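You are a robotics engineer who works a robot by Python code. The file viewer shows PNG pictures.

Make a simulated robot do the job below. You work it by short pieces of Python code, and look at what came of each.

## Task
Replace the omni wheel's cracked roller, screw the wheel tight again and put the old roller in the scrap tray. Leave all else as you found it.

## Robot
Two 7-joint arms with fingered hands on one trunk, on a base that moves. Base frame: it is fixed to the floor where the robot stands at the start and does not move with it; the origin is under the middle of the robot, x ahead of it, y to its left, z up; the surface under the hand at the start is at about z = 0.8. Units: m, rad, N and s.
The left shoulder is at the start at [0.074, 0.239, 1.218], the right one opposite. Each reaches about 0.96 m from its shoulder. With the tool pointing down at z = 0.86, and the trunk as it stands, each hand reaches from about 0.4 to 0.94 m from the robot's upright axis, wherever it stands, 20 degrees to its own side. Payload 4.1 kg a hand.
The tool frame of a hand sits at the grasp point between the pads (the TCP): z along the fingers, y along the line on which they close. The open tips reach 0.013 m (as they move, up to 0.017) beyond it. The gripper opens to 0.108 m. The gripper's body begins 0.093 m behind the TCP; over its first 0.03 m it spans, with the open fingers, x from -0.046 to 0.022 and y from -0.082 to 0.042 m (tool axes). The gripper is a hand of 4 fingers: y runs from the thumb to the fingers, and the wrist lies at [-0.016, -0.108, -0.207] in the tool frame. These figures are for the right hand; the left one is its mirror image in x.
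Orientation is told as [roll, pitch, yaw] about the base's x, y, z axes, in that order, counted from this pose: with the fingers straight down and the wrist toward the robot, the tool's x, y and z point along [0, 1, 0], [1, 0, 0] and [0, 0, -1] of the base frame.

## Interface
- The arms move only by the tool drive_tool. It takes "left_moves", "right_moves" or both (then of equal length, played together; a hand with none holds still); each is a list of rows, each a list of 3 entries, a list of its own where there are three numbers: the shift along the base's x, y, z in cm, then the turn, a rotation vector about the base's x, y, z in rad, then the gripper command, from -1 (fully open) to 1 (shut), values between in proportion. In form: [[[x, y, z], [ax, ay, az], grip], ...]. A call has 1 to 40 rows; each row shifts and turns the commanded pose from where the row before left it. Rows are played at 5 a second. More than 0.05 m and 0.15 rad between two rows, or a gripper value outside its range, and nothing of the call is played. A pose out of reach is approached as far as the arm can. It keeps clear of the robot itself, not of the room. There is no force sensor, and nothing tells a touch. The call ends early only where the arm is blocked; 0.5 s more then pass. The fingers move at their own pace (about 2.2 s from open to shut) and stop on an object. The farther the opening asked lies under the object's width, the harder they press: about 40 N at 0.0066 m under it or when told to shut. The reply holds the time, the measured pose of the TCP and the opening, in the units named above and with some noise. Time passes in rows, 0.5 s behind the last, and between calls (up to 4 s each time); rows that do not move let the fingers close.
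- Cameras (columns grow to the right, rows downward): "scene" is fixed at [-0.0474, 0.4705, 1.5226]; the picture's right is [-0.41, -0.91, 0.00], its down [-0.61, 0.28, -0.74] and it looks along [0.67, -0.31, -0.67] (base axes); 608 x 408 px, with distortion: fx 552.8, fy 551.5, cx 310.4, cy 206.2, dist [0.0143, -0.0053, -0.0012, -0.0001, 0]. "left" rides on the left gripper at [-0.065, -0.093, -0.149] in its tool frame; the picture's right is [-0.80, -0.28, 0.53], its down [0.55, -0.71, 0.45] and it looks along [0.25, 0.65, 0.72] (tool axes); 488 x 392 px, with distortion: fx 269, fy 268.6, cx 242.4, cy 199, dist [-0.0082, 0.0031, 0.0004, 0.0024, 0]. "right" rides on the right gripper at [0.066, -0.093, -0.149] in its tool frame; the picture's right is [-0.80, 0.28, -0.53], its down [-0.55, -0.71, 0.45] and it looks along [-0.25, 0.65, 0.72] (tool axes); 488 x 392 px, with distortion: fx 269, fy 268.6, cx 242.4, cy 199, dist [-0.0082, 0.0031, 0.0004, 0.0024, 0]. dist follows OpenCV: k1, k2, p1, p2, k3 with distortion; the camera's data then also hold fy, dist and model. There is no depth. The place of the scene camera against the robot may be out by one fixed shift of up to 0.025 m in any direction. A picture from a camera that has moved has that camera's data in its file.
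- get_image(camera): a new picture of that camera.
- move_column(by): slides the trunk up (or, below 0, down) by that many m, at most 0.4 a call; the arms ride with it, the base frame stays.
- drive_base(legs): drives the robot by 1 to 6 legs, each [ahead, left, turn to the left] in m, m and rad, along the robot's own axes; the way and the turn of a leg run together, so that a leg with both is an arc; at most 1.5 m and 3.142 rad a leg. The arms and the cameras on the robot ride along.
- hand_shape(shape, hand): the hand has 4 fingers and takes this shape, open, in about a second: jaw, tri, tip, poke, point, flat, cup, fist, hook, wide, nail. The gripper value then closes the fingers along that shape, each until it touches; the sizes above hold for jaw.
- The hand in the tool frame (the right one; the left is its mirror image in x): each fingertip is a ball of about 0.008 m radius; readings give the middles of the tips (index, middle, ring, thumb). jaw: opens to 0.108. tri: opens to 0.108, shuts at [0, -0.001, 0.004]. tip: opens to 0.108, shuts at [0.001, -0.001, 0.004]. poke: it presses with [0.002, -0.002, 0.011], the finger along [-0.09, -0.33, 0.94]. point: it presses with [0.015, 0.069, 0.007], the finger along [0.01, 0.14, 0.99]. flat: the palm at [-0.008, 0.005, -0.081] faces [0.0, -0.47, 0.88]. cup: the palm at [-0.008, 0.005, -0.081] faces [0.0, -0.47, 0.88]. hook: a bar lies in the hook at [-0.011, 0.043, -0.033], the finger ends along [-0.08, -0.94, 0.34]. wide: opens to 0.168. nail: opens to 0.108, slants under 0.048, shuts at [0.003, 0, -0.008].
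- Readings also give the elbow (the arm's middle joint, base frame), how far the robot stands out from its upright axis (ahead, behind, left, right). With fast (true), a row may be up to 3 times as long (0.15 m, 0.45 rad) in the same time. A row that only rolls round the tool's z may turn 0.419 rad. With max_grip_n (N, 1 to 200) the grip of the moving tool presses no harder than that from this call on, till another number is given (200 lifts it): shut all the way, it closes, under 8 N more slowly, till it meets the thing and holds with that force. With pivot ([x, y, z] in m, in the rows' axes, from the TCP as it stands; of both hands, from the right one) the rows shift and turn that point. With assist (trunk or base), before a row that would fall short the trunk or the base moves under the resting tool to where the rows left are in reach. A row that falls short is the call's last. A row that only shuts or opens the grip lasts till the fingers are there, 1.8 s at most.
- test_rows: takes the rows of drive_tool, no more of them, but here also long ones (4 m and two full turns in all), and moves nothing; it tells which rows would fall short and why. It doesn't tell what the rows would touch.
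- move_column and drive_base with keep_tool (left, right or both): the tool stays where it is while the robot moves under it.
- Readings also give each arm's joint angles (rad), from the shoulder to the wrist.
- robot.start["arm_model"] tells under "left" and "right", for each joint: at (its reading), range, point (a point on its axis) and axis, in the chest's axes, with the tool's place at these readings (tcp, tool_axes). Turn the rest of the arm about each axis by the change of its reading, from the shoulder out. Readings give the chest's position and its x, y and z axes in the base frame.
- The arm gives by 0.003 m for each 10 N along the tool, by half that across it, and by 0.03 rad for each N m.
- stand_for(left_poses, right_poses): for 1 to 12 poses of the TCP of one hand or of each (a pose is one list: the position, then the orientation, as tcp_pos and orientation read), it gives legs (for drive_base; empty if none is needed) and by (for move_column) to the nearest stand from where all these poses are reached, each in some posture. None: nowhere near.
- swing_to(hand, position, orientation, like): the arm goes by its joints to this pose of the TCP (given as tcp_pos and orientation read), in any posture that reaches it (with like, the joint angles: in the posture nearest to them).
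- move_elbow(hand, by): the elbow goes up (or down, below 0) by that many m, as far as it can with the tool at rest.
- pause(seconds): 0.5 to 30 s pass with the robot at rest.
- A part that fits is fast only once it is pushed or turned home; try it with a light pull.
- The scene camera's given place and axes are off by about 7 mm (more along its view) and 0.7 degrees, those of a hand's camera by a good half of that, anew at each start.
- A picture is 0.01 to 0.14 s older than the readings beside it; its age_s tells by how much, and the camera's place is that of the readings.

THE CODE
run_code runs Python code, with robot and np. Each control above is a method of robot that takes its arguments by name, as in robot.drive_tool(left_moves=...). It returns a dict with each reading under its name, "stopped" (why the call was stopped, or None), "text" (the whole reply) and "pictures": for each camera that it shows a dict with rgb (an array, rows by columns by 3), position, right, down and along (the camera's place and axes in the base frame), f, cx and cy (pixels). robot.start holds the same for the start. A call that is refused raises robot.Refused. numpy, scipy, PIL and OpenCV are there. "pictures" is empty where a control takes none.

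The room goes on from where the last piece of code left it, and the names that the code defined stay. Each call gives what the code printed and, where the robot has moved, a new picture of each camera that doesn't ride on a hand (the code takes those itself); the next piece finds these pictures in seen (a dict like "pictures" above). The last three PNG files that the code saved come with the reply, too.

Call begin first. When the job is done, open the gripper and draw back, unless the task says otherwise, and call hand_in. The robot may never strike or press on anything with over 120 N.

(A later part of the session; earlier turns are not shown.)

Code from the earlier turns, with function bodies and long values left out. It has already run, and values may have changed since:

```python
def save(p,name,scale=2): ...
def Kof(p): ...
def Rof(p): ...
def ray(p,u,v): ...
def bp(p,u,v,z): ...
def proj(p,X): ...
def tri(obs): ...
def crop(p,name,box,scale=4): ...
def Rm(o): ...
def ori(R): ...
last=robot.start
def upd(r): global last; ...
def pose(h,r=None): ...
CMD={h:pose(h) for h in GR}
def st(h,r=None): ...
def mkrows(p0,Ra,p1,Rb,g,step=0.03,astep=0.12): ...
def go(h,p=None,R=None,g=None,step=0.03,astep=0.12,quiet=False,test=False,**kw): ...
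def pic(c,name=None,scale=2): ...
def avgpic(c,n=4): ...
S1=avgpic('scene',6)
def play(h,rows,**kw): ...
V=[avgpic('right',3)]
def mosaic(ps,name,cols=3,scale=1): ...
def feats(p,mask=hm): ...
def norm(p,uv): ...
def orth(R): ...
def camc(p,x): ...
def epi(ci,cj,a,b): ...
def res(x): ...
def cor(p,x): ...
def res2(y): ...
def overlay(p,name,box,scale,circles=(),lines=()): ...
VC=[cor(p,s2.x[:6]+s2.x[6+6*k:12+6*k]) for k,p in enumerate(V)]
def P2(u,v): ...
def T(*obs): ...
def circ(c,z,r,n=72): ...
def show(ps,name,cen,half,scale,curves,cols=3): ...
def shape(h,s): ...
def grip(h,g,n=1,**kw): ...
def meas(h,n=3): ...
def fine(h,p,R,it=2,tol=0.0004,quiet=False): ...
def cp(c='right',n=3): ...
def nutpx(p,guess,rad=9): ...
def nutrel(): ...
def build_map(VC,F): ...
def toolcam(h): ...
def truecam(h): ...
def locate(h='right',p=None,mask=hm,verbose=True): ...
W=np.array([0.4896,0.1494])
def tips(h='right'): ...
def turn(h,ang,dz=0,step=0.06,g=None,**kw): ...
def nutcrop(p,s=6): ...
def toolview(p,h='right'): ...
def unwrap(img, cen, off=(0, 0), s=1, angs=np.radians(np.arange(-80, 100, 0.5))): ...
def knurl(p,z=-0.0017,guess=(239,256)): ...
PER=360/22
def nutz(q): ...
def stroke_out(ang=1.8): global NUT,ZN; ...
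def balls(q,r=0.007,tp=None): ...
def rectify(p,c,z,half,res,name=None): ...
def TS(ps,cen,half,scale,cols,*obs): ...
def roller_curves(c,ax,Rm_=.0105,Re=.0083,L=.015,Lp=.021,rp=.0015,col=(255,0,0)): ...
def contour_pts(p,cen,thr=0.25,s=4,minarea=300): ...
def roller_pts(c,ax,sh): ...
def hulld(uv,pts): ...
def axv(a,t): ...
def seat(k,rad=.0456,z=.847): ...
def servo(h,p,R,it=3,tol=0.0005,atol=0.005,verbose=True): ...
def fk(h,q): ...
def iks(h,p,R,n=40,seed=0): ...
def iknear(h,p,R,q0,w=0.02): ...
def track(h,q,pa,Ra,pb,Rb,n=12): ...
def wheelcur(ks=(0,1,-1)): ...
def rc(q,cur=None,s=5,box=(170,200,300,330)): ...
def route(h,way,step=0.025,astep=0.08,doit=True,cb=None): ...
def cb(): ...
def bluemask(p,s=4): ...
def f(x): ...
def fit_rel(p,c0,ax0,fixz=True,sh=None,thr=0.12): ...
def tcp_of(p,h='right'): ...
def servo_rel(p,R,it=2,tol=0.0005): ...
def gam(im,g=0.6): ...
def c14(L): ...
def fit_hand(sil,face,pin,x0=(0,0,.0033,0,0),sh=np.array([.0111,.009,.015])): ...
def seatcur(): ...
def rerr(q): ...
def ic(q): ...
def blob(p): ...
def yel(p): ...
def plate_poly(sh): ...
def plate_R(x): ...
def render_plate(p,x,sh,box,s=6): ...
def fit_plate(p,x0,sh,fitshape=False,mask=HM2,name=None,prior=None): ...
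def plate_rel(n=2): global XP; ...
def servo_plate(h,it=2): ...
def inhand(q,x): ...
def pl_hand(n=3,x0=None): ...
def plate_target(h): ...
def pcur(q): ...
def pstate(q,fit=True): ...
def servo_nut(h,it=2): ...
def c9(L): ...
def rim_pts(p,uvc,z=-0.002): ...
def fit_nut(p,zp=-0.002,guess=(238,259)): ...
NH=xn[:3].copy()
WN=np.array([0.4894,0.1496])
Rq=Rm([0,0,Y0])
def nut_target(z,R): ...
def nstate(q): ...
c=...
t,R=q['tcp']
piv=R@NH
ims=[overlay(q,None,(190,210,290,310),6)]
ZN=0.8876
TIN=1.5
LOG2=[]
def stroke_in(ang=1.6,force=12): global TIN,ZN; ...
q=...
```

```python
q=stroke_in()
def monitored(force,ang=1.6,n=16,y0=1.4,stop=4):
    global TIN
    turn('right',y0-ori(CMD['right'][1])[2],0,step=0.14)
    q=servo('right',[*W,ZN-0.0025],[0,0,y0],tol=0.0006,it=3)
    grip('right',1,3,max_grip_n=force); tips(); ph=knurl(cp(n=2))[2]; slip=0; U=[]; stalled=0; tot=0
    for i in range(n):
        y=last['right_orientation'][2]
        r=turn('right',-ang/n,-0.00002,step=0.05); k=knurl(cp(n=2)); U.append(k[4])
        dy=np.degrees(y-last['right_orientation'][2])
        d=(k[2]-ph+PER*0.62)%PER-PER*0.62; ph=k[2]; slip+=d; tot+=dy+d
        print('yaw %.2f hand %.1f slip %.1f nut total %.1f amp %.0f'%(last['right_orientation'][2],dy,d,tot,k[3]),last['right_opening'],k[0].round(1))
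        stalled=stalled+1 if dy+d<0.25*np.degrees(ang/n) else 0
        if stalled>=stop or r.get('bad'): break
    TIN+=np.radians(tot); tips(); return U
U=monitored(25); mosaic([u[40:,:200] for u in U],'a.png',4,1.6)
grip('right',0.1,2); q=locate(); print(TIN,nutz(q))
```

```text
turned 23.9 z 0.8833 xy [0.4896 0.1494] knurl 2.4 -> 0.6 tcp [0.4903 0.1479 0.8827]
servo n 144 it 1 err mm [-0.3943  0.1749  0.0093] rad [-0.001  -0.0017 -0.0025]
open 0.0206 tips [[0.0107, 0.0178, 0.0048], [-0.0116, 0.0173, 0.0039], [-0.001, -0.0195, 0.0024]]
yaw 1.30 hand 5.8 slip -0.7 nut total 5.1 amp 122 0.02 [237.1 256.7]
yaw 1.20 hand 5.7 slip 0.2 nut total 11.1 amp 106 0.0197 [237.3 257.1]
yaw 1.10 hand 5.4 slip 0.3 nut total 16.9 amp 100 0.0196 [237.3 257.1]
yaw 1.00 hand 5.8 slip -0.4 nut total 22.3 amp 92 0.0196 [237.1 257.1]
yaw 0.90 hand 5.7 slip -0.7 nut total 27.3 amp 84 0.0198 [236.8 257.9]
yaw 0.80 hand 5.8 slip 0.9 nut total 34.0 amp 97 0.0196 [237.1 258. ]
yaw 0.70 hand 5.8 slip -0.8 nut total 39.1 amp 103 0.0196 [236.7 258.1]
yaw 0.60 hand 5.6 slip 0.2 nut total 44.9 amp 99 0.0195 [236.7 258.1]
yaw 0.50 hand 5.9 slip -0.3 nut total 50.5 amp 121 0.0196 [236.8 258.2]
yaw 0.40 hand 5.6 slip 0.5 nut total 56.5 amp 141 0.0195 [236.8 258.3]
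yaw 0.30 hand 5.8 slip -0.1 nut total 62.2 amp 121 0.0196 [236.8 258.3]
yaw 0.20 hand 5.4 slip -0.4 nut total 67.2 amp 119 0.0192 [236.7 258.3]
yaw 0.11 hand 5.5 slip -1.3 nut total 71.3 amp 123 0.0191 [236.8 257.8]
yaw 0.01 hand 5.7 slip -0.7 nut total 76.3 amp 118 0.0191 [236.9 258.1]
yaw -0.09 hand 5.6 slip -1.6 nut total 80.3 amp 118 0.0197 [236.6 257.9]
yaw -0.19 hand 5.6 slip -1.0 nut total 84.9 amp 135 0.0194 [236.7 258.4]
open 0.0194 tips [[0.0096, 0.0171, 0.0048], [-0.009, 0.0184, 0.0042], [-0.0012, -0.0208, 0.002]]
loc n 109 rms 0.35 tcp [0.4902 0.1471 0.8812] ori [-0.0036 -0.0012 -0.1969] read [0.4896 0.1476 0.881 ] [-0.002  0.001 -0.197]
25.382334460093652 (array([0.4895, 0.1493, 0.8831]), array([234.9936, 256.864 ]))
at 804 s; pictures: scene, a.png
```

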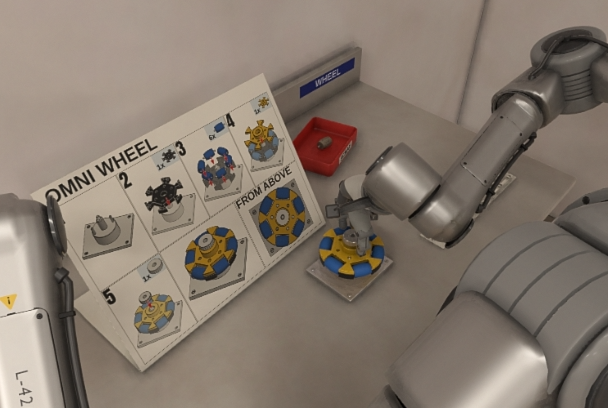

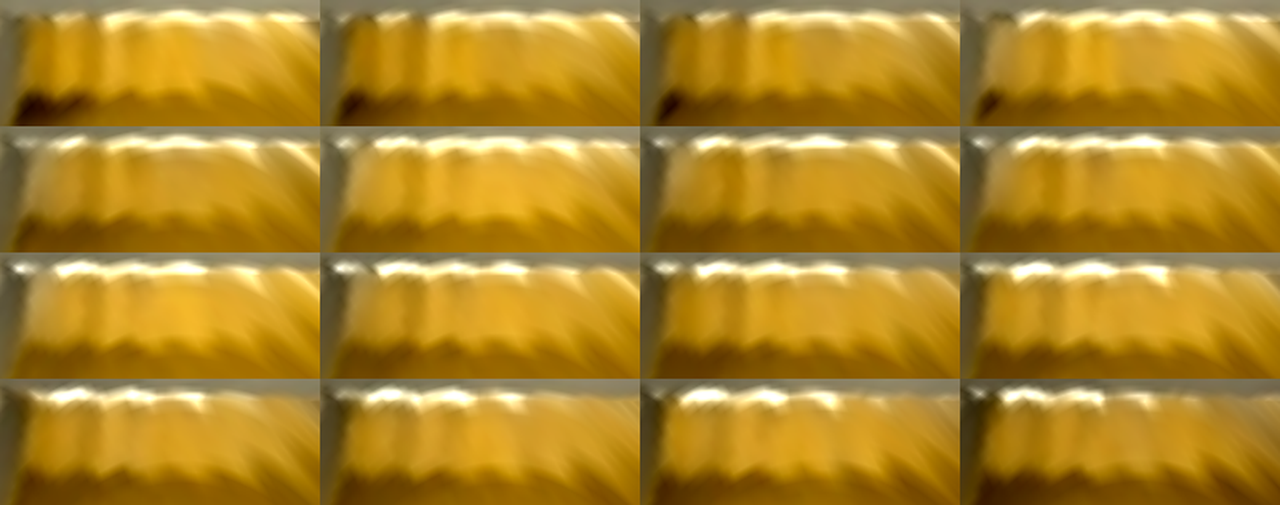

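```python
ZN=0.8830
U=monitored(25,ang=1.28,n=16,y0=1.1,stop=3); mosaic([u[40:,:200] for u in U],'a.png',4,1.6)
print(TIN); q=locate(); overlay(q,'b.png',(190,210,290,310),6)
```

```text
servo n 250 it 3 err mm [ 0.4818  0.1425 -0.65  ] rad [0.0006 0.0013 0.0006]
open 0.0208 tips [[0.0105, 0.0182, 0.0038], [-0.0103, 0.0174, 0.0045], [-0.0003, -0.0201, 0.0033]]
yaw 1.03 hand 4.1 slip -4.3 nut total -0.2 amp 102 0.0203 [237.8 257.2]
yaw 0.95 hand 4.4 slip -5.6 nut total -1.4 amp 96 0.0203 [238.6 257.1]
yaw 0.88 hand 4.3 slip -3.5 nut total -0.7 amp 85 0.0199 [238.7 257.4]
open 0.0199 tips [[0.0103, 0.0188, 0.0047], [-0.0103, 0.0174, 0.0045], [-0.0003, -0.0201, 0.0033]]
25.370928852890817
loc n 336 rms 0.30 tcp [0.4894 0.1499 0.8805] ori [0.0005 0.0009 0.8787] read [0.4897 0.1492 0.8819] [-0.001  0.001  0.876]
at 816 s; pictures: scene, a.png, b.png
```

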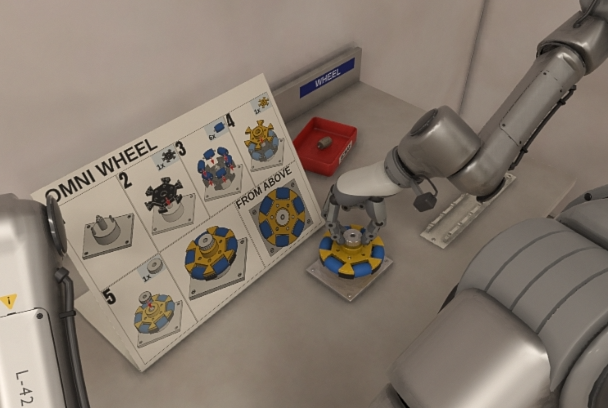

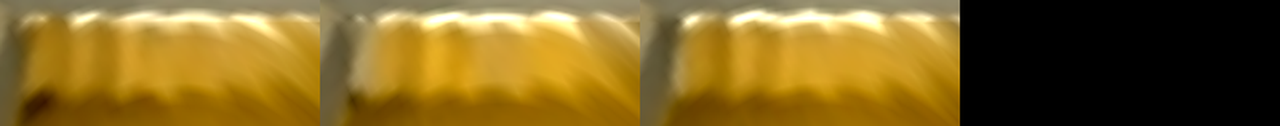

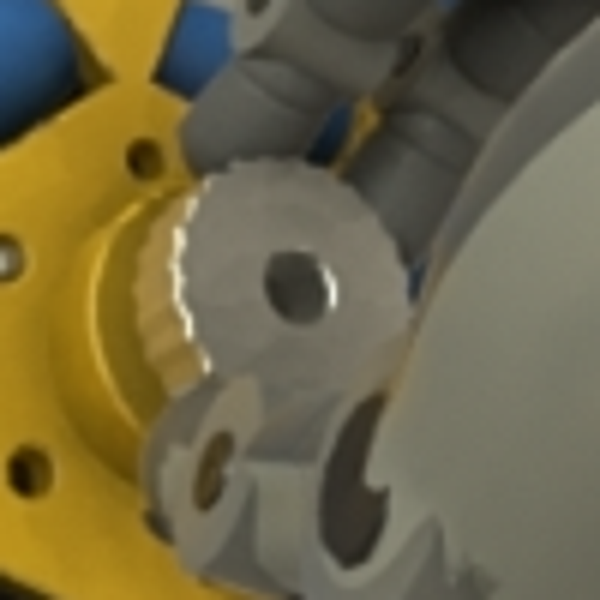

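```python
def more(n,step=0.08):
    global TIN
    ph=knurl(cp(n=2))[2]; tot=0; U=[]
    for i in range(n):
        y=last['right_orientation'][2]
        r=turn('right',-step,-0.00001,step=0.04); k=knurl(cp(n=2)); U.append(k[4])
        dy=np.degrees(y-last['right_orientation'][2])
        d=(k[2]-ph+PER*0.62)%PER-PER*0.62; ph=k[2]; tot+=dy+d
        print('yaw %.3f (cmd %.3f) hand %.1f slip %.1f nut total %.1f amp %.0f'%(last['right_orientation'][2],ori(CMD['right'][1])[2],dy,d,tot,k[3]),last['right_opening'],k[0].round(1))
        if r.get('bad'): break
    TIN+=np.radians(tot); tips(); return U
U=more(8); mosaic([u[40:,:200] for u in U],'a.png',2,2.5)
print(TIN); q=locate(); overlay(q,'b.png',(190,210,290,310),6)
```

```text
yaw 0.794 (cmd 0.780) hand 4.7 slip -1.8 nut total 2.9 amp 62 0.02 [238.6 257.6]
yaw 0.713 (cmd 0.700) hand 4.6 slip 0.1 nut total 7.6 amp 100 0.02 [238.7 257.7]
yaw 0.637 (cmd 0.620) hand 4.4 slip -4.3 nut total 7.6 amp 88 0.0201 [238.7 257.8]
yaw 0.552 (cmd 0.540) hand 4.9 slip -4.4 nut total 8.1 amp 119 0.0201 [240.1 259.2]
yaw 0.480 (cmd 0.460) hand 4.1 slip -5.2 nut total 7.0 amp 95 0.02 [241.4 260.1]
yaw 0.394 (cmd 0.380) hand 4.9 slip -5.0 nut total 7.0 amp 114 0.0203 [242.3 260.2]
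yaw 0.319 (cmd 0.300) hand 4.3 slip -5.1 nut total 6.2 amp 89 0.0201 [242.2 260. ]
yaw 0.234 (cmd 0.220) hand 4.9 slip -7.5 nut total 3.6 amp 51 0.0209 [240.7 258.9]
open 0.0209 tips [[0.0117, 0.0159, 0.0045], [-0.0089, 0.0209, 0.004], [-0.0009, -0.0207, 0.003]]
25.434361649962828
loc n 189 rms 0.32 tcp [0.4889 0.1517 0.8815] ori [ 0.0009 -0.0065  0.2346] read [0.4883 0.1527 0.8811] [ 0.    -0.006  0.234]
at 823 s; pictures: scene, a.png, b.png
```

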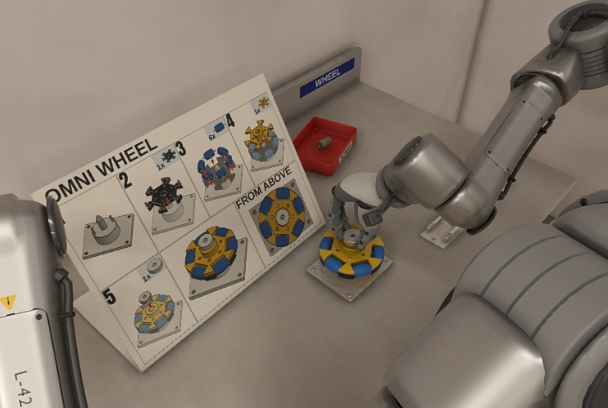

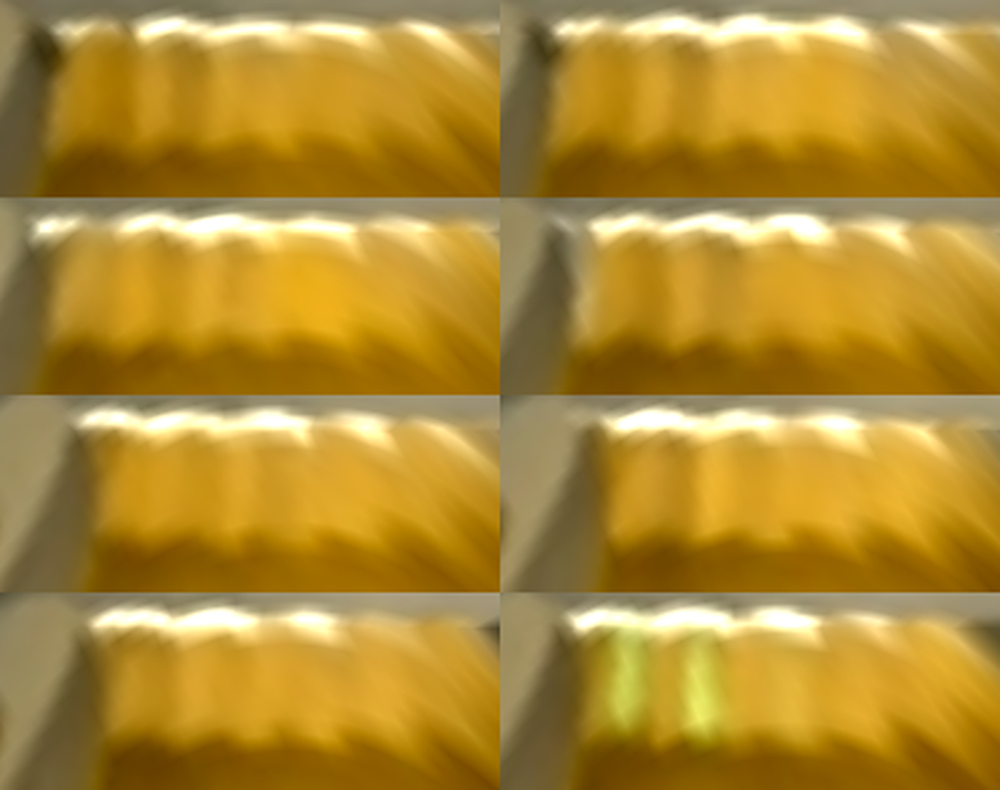

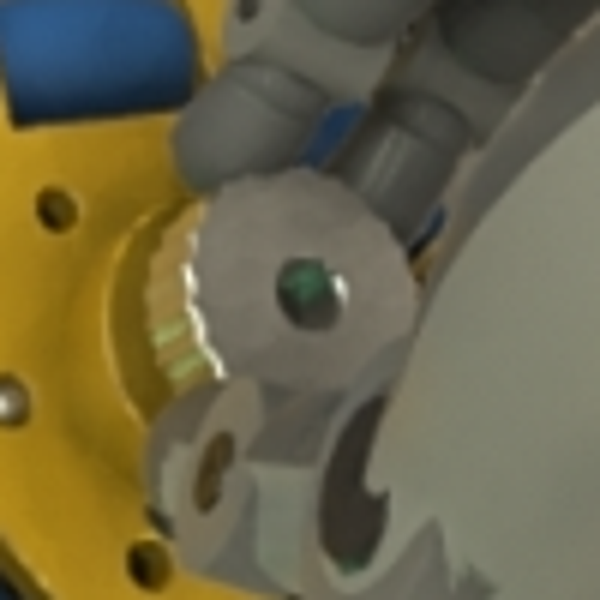

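```python
grip('right',0.1,2)
turn('right',0.8-ori(CMD['right'][1])[2],0,step=0.14); q=servo('right',[*W,ZN-0.0025],[0,0,0.8],it=3); B0=locate(p=cp(n=5)); print(knurl(B0)[:4],nutz(B0))
grip('right',1,3,max_grip_n=38); tips()
U=more(8,0.07)
grip('right',0.1,2)
turn('right',0.8-ori(CMD['right'][1])[2],0,step=0.14); q=servo('right',[*W,ZN-0.0025],[0,0,0.8],it=3); B1=locate(p=cp(n=5)); print(knurl(B1)[:4],nutz(B1))
mosaic([overlay(p,None,(200,220,280,300),8) for p in (B0,B1)],'a.png',2,1)
mosaic([knurl(p)[4] for p in (B0,B1)],'b.png',1,2.5)
```

```text
servo n 316 it 3 err mm [-0.8887 -0.0166 -0.0473] rad [ 0.0044  0.0061 -0.0037]
loc n 329 rms 0.32 tcp [0.4887 0.1493 0.8804] ori [0.0077 0.001  0.7966] read [0.4886 0.1491 0.8808] [0.005 0.001 0.793]
(array([239.2428, 256.4595]), array([-0.0009,  0.001 , -0.0017]), np.float64(-0.3724430761385445), np.float64(115.80064643783788)) (array([0.4896, 0.1493, 0.8828]), array([239.2428, 256.4595]))
open 0.0191 tips [[0.0088, 0.0188, 0.0048], [-0.0106, 0.0198, 0.0038], [-0.0009, -0.019, 0.0034]]
yaw 0.733 (cmd 0.730) hand 3.8 slip -4.5 nut total -0.7 amp 79 0.0164 [246.5 259.5]
yaw 0.670 (cmd 0.660) hand 3.6 slip -5.3 nut total -2.4 amp 61 0.0165 [246.1 259.2]
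yaw 0.599 (cmd 0.590) hand 4.1 slip -4.7 nut total -3.1 amp 137 0.0166 [246.2 259.1]
STOPPED/OFF None err [-0.0093  0.0092  0.0012] 0.01277029520992623
yaw 0.529 (cmd 0.529) hand 4.0 slip 5.9 nut total 6.8 amp 283 0.0156 [229.1 253.9]
open 0.0156 tips [[0.0084, 0.0066, 0.0009], [-0.0038, 0.0229, 0.005], [0.0008, -0.0115, 0.0004]]
STOPPED/OFF None err [ 0.0095 -0.011  -0.0011] 0.012848324910223951
servo n 318 it 3 err mm [0.3955 0.1619 0.5902] rad [-0.0011  0.0002  0.0023]
loc n 326 rms 0.30 tcp [0.4899 0.1496 0.8811] ori [-0.0005  0.001   0.8022] read [0.4893 0.1489 0.8812] [-0.003  0.002  0.801]
(array([237.5318, 257.4698]), array([ 0.0001, -0.0004, -0.0017]), np.float64(-0.32480309453141515), np.float64(139.61370351715377)) (array([0.4896, 0.1493, 0.8829]), array([237.5318, 257.4698]))
at 843 s; pictures: scene, a.png, b.png
```

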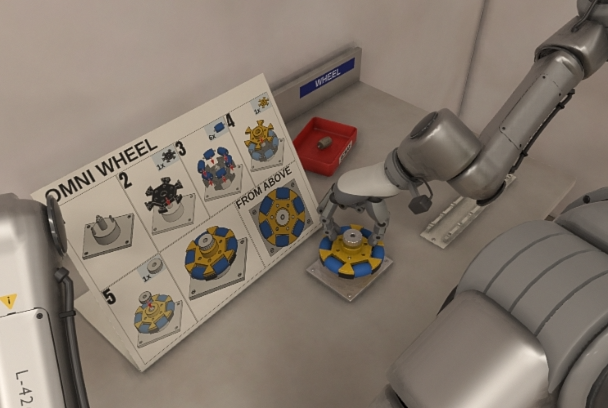

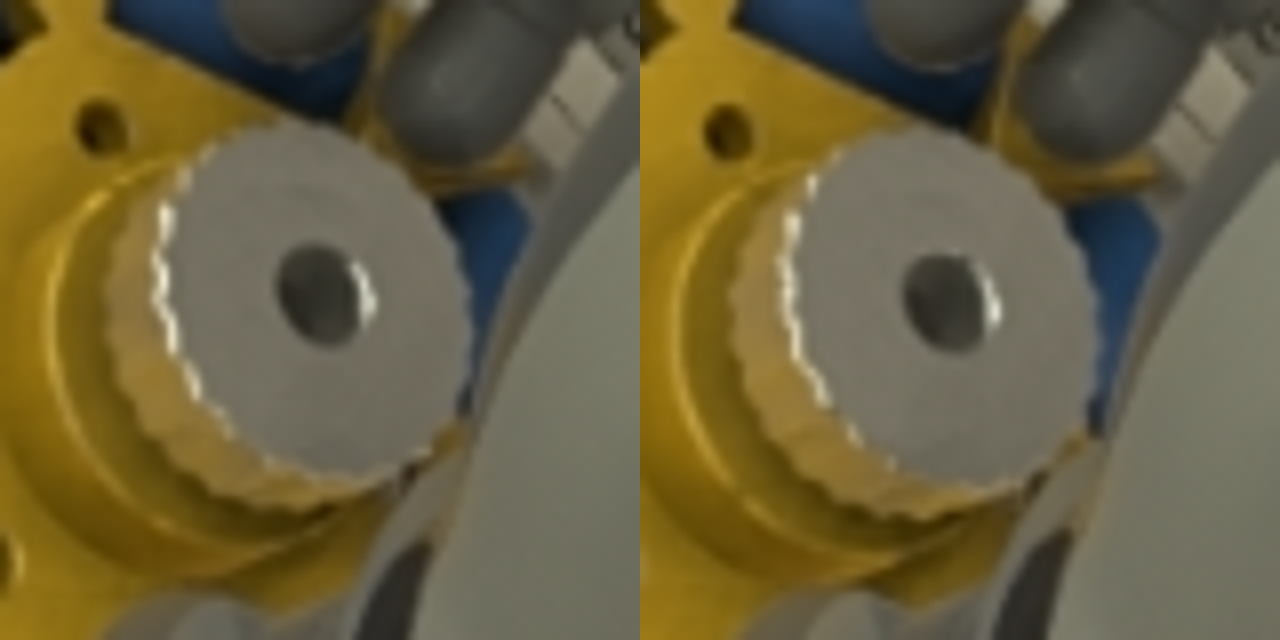

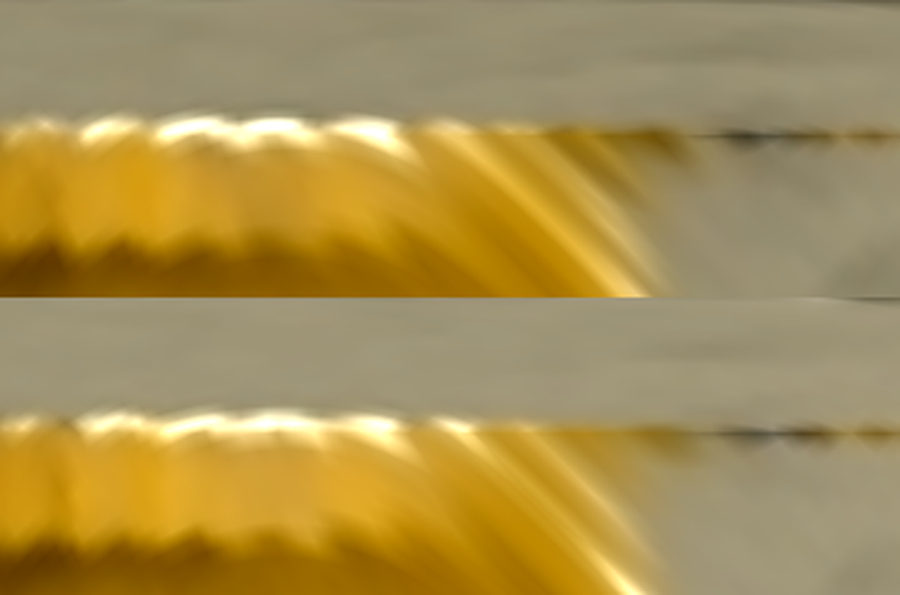

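```python
grip('right',1,3,max_grip_n=29); tips(); k0=knurl(cp(n=2)); print(k0[0])
for i in range(7):
    more(1,0.06); k=knurl(cp(n=1))
    if np.linalg.norm(k[0]-k0[0])>4: print('grip shifting'); break
grip('right',0.1,2)
turn('right',0.8-ori(CMD['right'][1])[2],0,step=0.14); q=servo('right',[*W,ZN-0.0025],[0,0,0.8],it=3); B2=locate(p=cp(n=5)); print(knurl(B2)[:4],nutz(B2))
mosaic([knurl(p)[4] for p in (B0,B1,B2)],'b.png',1,2.5)
```

```text
open 0.0225 tips [[0.0095, 0.0184, 0.0048], [-0.0119, 0.0196, 0.0044], [-0.001, -0.0192, 0.002]]
[237.8245 256.2746]
yaw 0.745 (cmd 0.740) hand 3.2 slip -5.2 nut total -2.0 amp 78 0.0221 [237.6 256.7]
open 0.0221 tips [[0.0107, 0.0184, 0.004], [-0.0117, 0.0181, 0.0034], [-0.0007, -0.0205, 0.0023]]
yaw 0.687 (cmd 0.680) hand 3.3 slip -4.0 nut total -0.7 amp 88 0.0219 [236.8 256.8]
open 0.0219 tips [[0.0107, 0.0184, 0.004], [-0.0087, 0.0189, 0.0042], [-0.0007, -0.0205, 0.0023]]
yaw 0.629 (cmd 0.620) hand 3.3 slip -3.7 nut total -0.4 amp 63 0.0218 [236.8 256.9]
open 0.0218 tips [[0.0107, 0.0184, 0.004], [-0.0087, 0.0189, 0.0042], [-0.0007, -0.0205, 0.0023]]
yaw 0.573 (cmd 0.560) hand 3.2 slip -1.2 nut total 2.0 amp 113 0.022 [238.5 257.3]
open 0.022 tips [[0.0104, 0.0176, 0.0041], [-0.0087, 0.0193, 0.0038], [-0.0007, -0.0205, 0.0023]]
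yaw 0.508 (cmd 0.500) hand 3.7 slip -3.0 nut total 0.7 amp 126 0.0221 [240.7 258.5]
open 0.0221 tips [[0.0104, 0.0176, 0.0041], [-0.0087, 0.0203, 0.0038], [-0.0007, -0.0188, 0.0018]]
yaw 0.452 (cmd 0.440) hand 3.2 slip -3.9 nut total -0.7 amp 114 0.022 [241.6 258.5]
open 0.022 tips [[0.0104, 0.0176, 0.0041], [-0.0086, 0.0214, 0.0043], [-0.0007, -0.0188, 0.0018]]
grip shifting
servo n 320 it 1 err mm [-0.1274 -0.3061  0.2559] rad [-0.0017  0.0036 -0.0024]
loc n 315 rms 0.29 tcp [0.4895 0.1491 0.8807] ori [0.0015 0.0036 0.798 ] read [0.4896 0.1489 0.8806] [0.001 0.005 0.795]
(array([237.8975, 256.4386]), array([ 0.    ,  0.0005, -0.0017]), np.float64(-0.18879844460572837), np.float64(109.60345577804132)) (array([0.4896, 0.1494, 0.8827]), array([237.8975, 256.4386]))
at 855 s; pictures: scene, b.png
```

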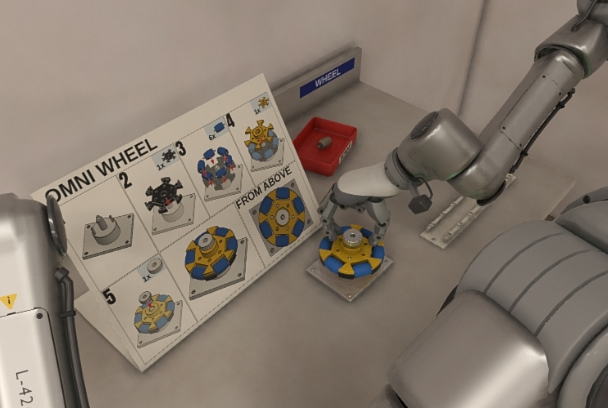

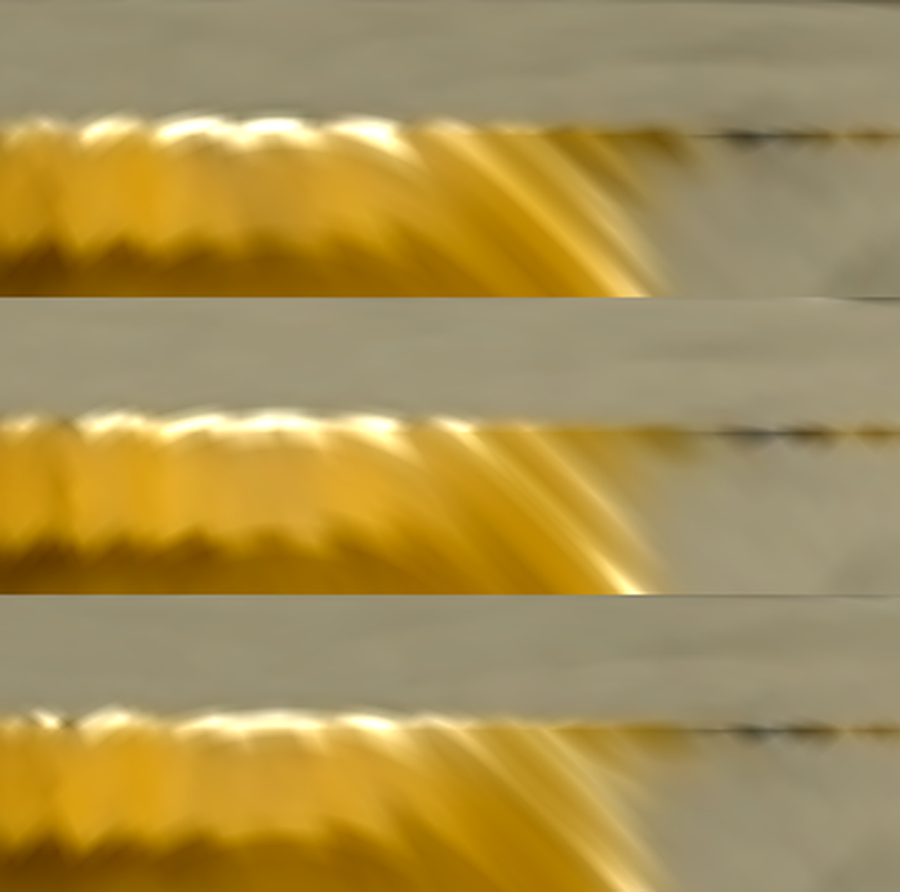

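```python
go('right',[*W,0.92],step=0.01,quiet=True)
ims=[];FV=[]
for k in (2,5):
    t,R=V[k]['tcp']
    if not route('right',[(t,R)],step=0.02): continue
    robot.pause(seconds=.5); p=locate(p=cp(n=5)); FV.append(p)
    for z in (VC[k],p):
        u,v=proj(z,[*W,.86])[0].round().astype(int); ims.append(overlay(z,None,(u-80,v-80,u+80,v+80),4.5))
        ZN=.8827; print(k,nutz(z)[0])
mosaic(ims,'a.png',2,1)
```

```text
right t 857.5 pos [0.4983 0.132  0.9602] ori [-0.009 -0.005  0.902] open 0.0491 stop None q [ 1.578  0.543 -1.702  2.135  0.7   -0.934  1.379]
loc n 388 rms 0.17 tcp [0.4974 0.1318 0.9601] ori [-0.0065 -0.0034  0.9015] read [0.4983 0.132  0.9602] [-0.009 -0.005  0.902]
2 [0.4896 0.1495 0.8821]
2 [0.4896 0.1494 0.8825]
right t 859.9 pos [0.4909 0.1107 0.9613] ori [ 0.004 -0.354  0.402] open 0.0491 stop None q [ 1.36   0.45  -1.737  2.271  0.143 -1.583  1.899]
loc n 511 rms 0.21 tcp [0.492  0.1103 0.9612] ori [ 0.0036 -0.3569  0.4038] read [0.4909 0.1107 0.9613] [ 0.004 -0.354  0.402]
5 [0.4896 0.1492 0.8827]
5 [0.4896 0.1492 0.8827]
at 860 s; pictures: scene, a.png
```

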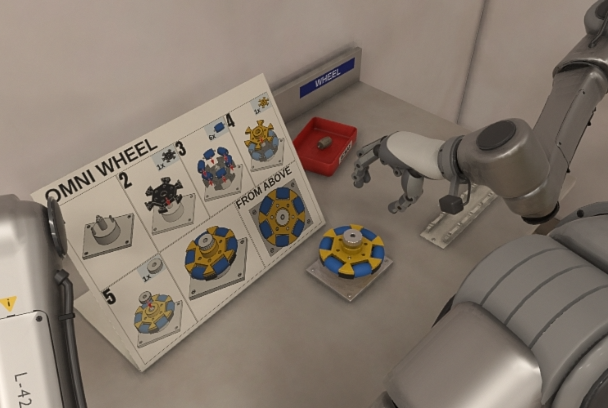

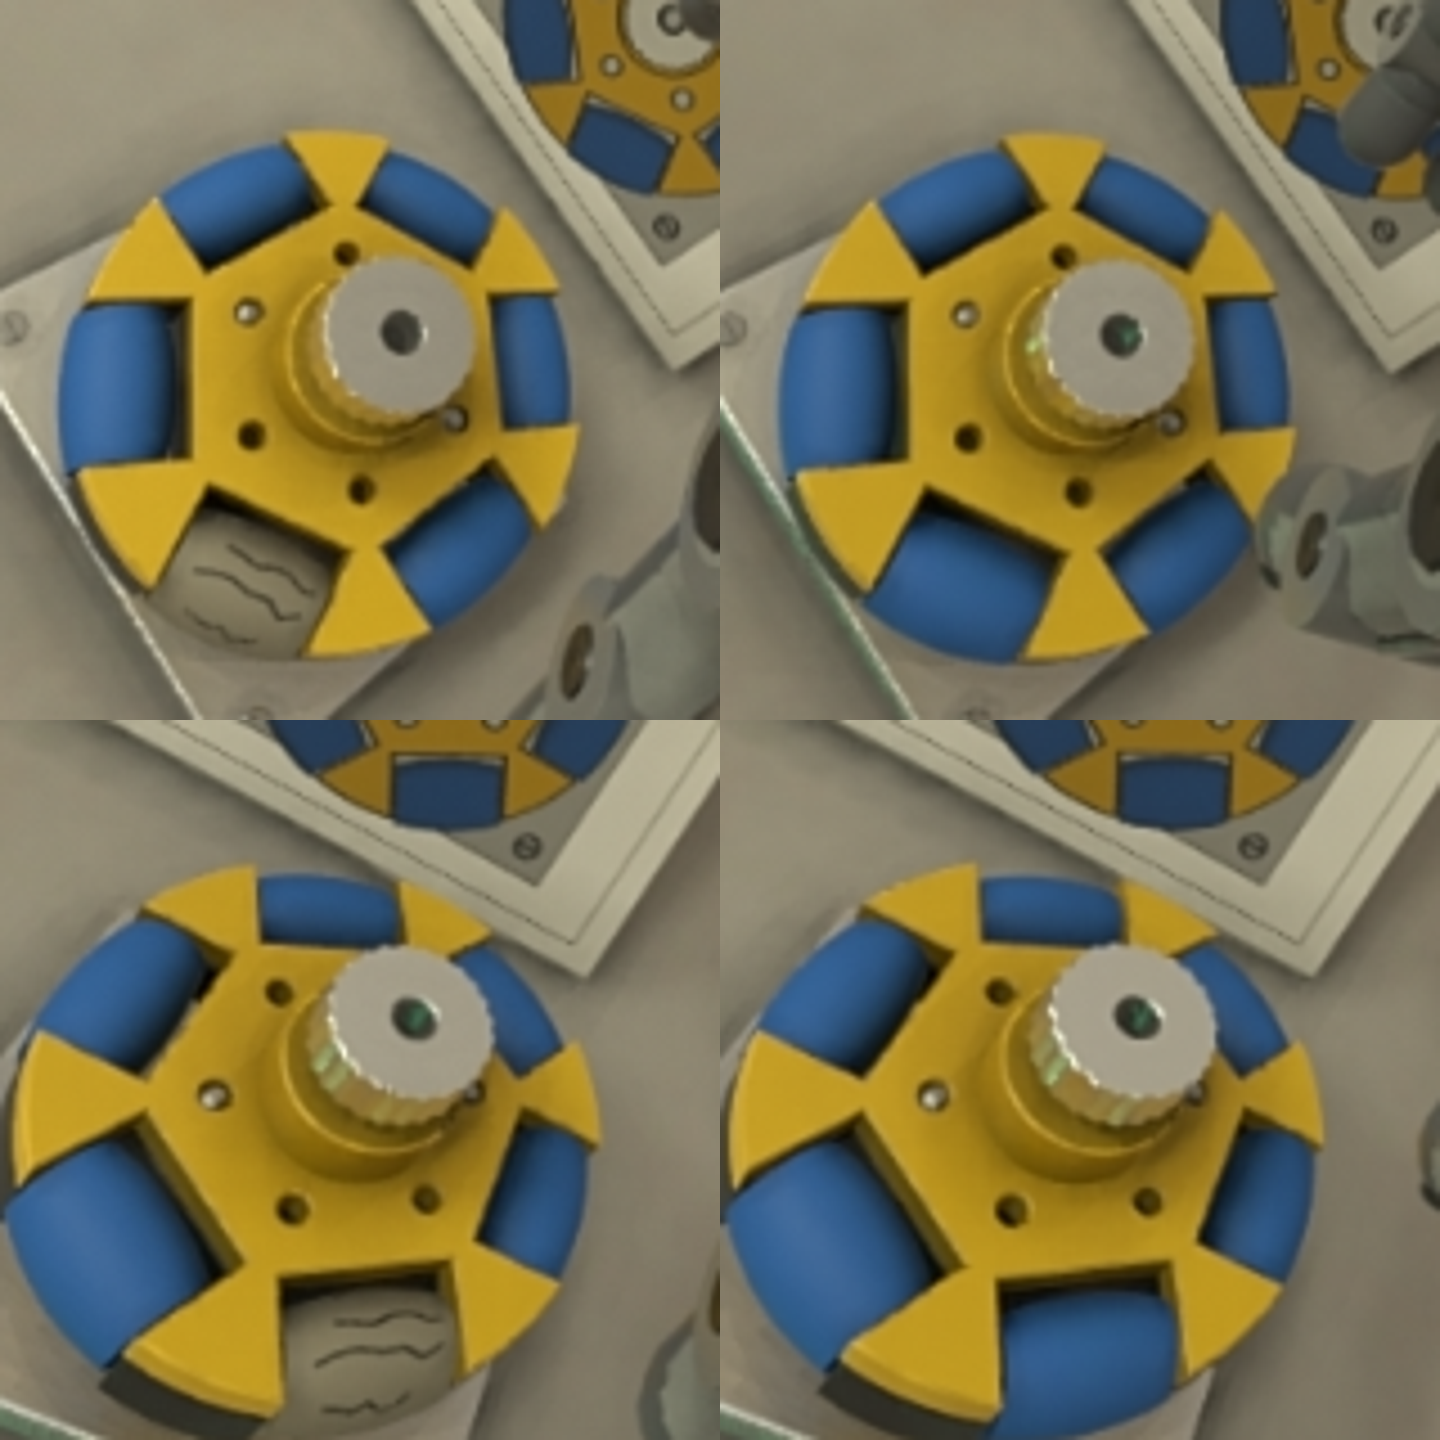

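```python
route('right',[([0.52,0.0,1.02],[0,-0.25,0.4]),([0.62,-0.19,1.03],[0,-0.1,0.2])])
shape('right','jaw'); robot.pause(seconds=2); st('right'); st('left')
SF=avgpic('scene',5); mosaic([S1,SF],'a.png',2,1.4); crop(SF,'b.png',(280,100,530,320),4)
```

```text
right t 862.1 pos [ 0.5187 -0.0006  1.0198] ori [-0.003 -0.249  0.398] open 0.0491 stop None q [ 1.447  0.843 -1.644  2.463  0.37  -1.375  1.775]
right t 864.3 pos [ 0.6195 -0.1927  1.0286] ori [ 0.002 -0.102  0.202] open 0.0491 stop None q [ 1.459  1.271 -1.621  2.276  0.7   -0.988  1.48 ]
right t 865.2 pos [ 0.6193 -0.1922  1.0286] ori [ 0.    -0.102  0.203] open 0.1031 stop None q [ 1.459  1.269 -1.623  2.278  0.698 -0.99   1.482]
left t 865.2 pos [0.4189 0.6189 1.0206] ori [-0.001  0.004 -0.001] open 0.1075 stop None q [-0.182  0.988  0.714  2.121  1.18  -1.611  0.091]
at 867 s; pictures: scene, a.png, b.png
```

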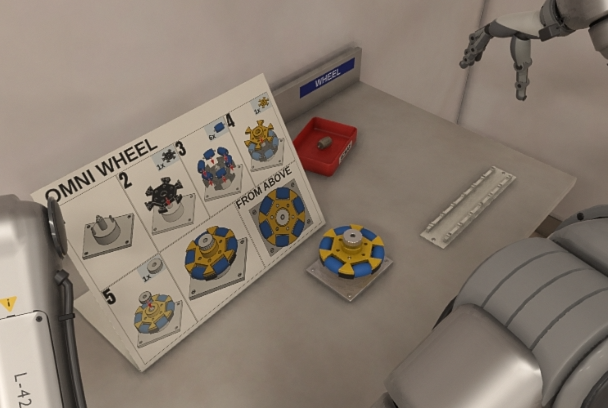

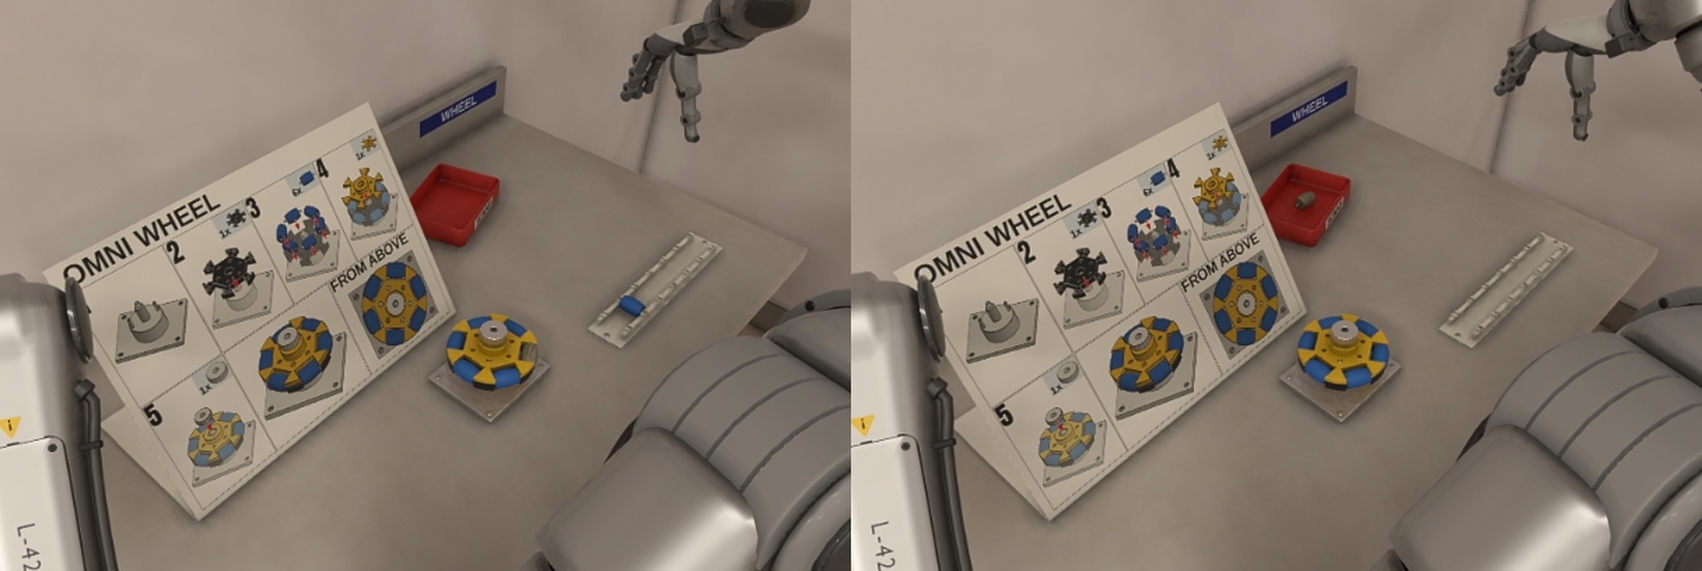

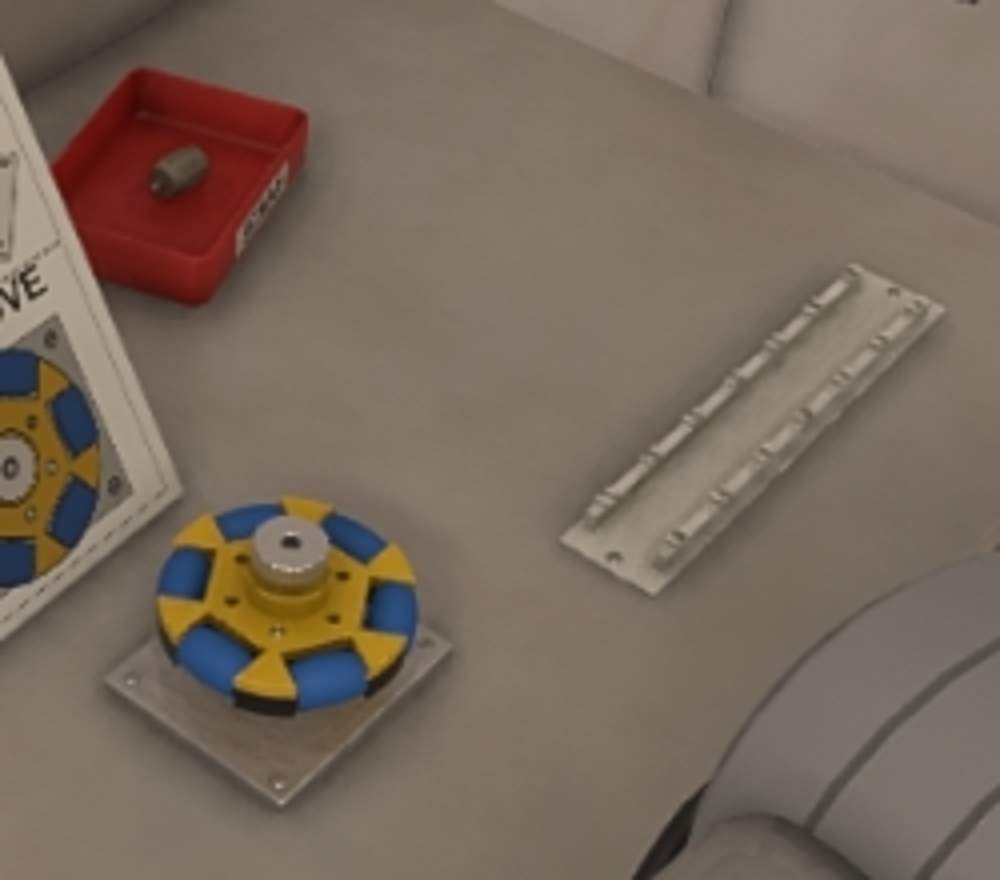

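Request:
hand_in()

```text
Handed in.
```

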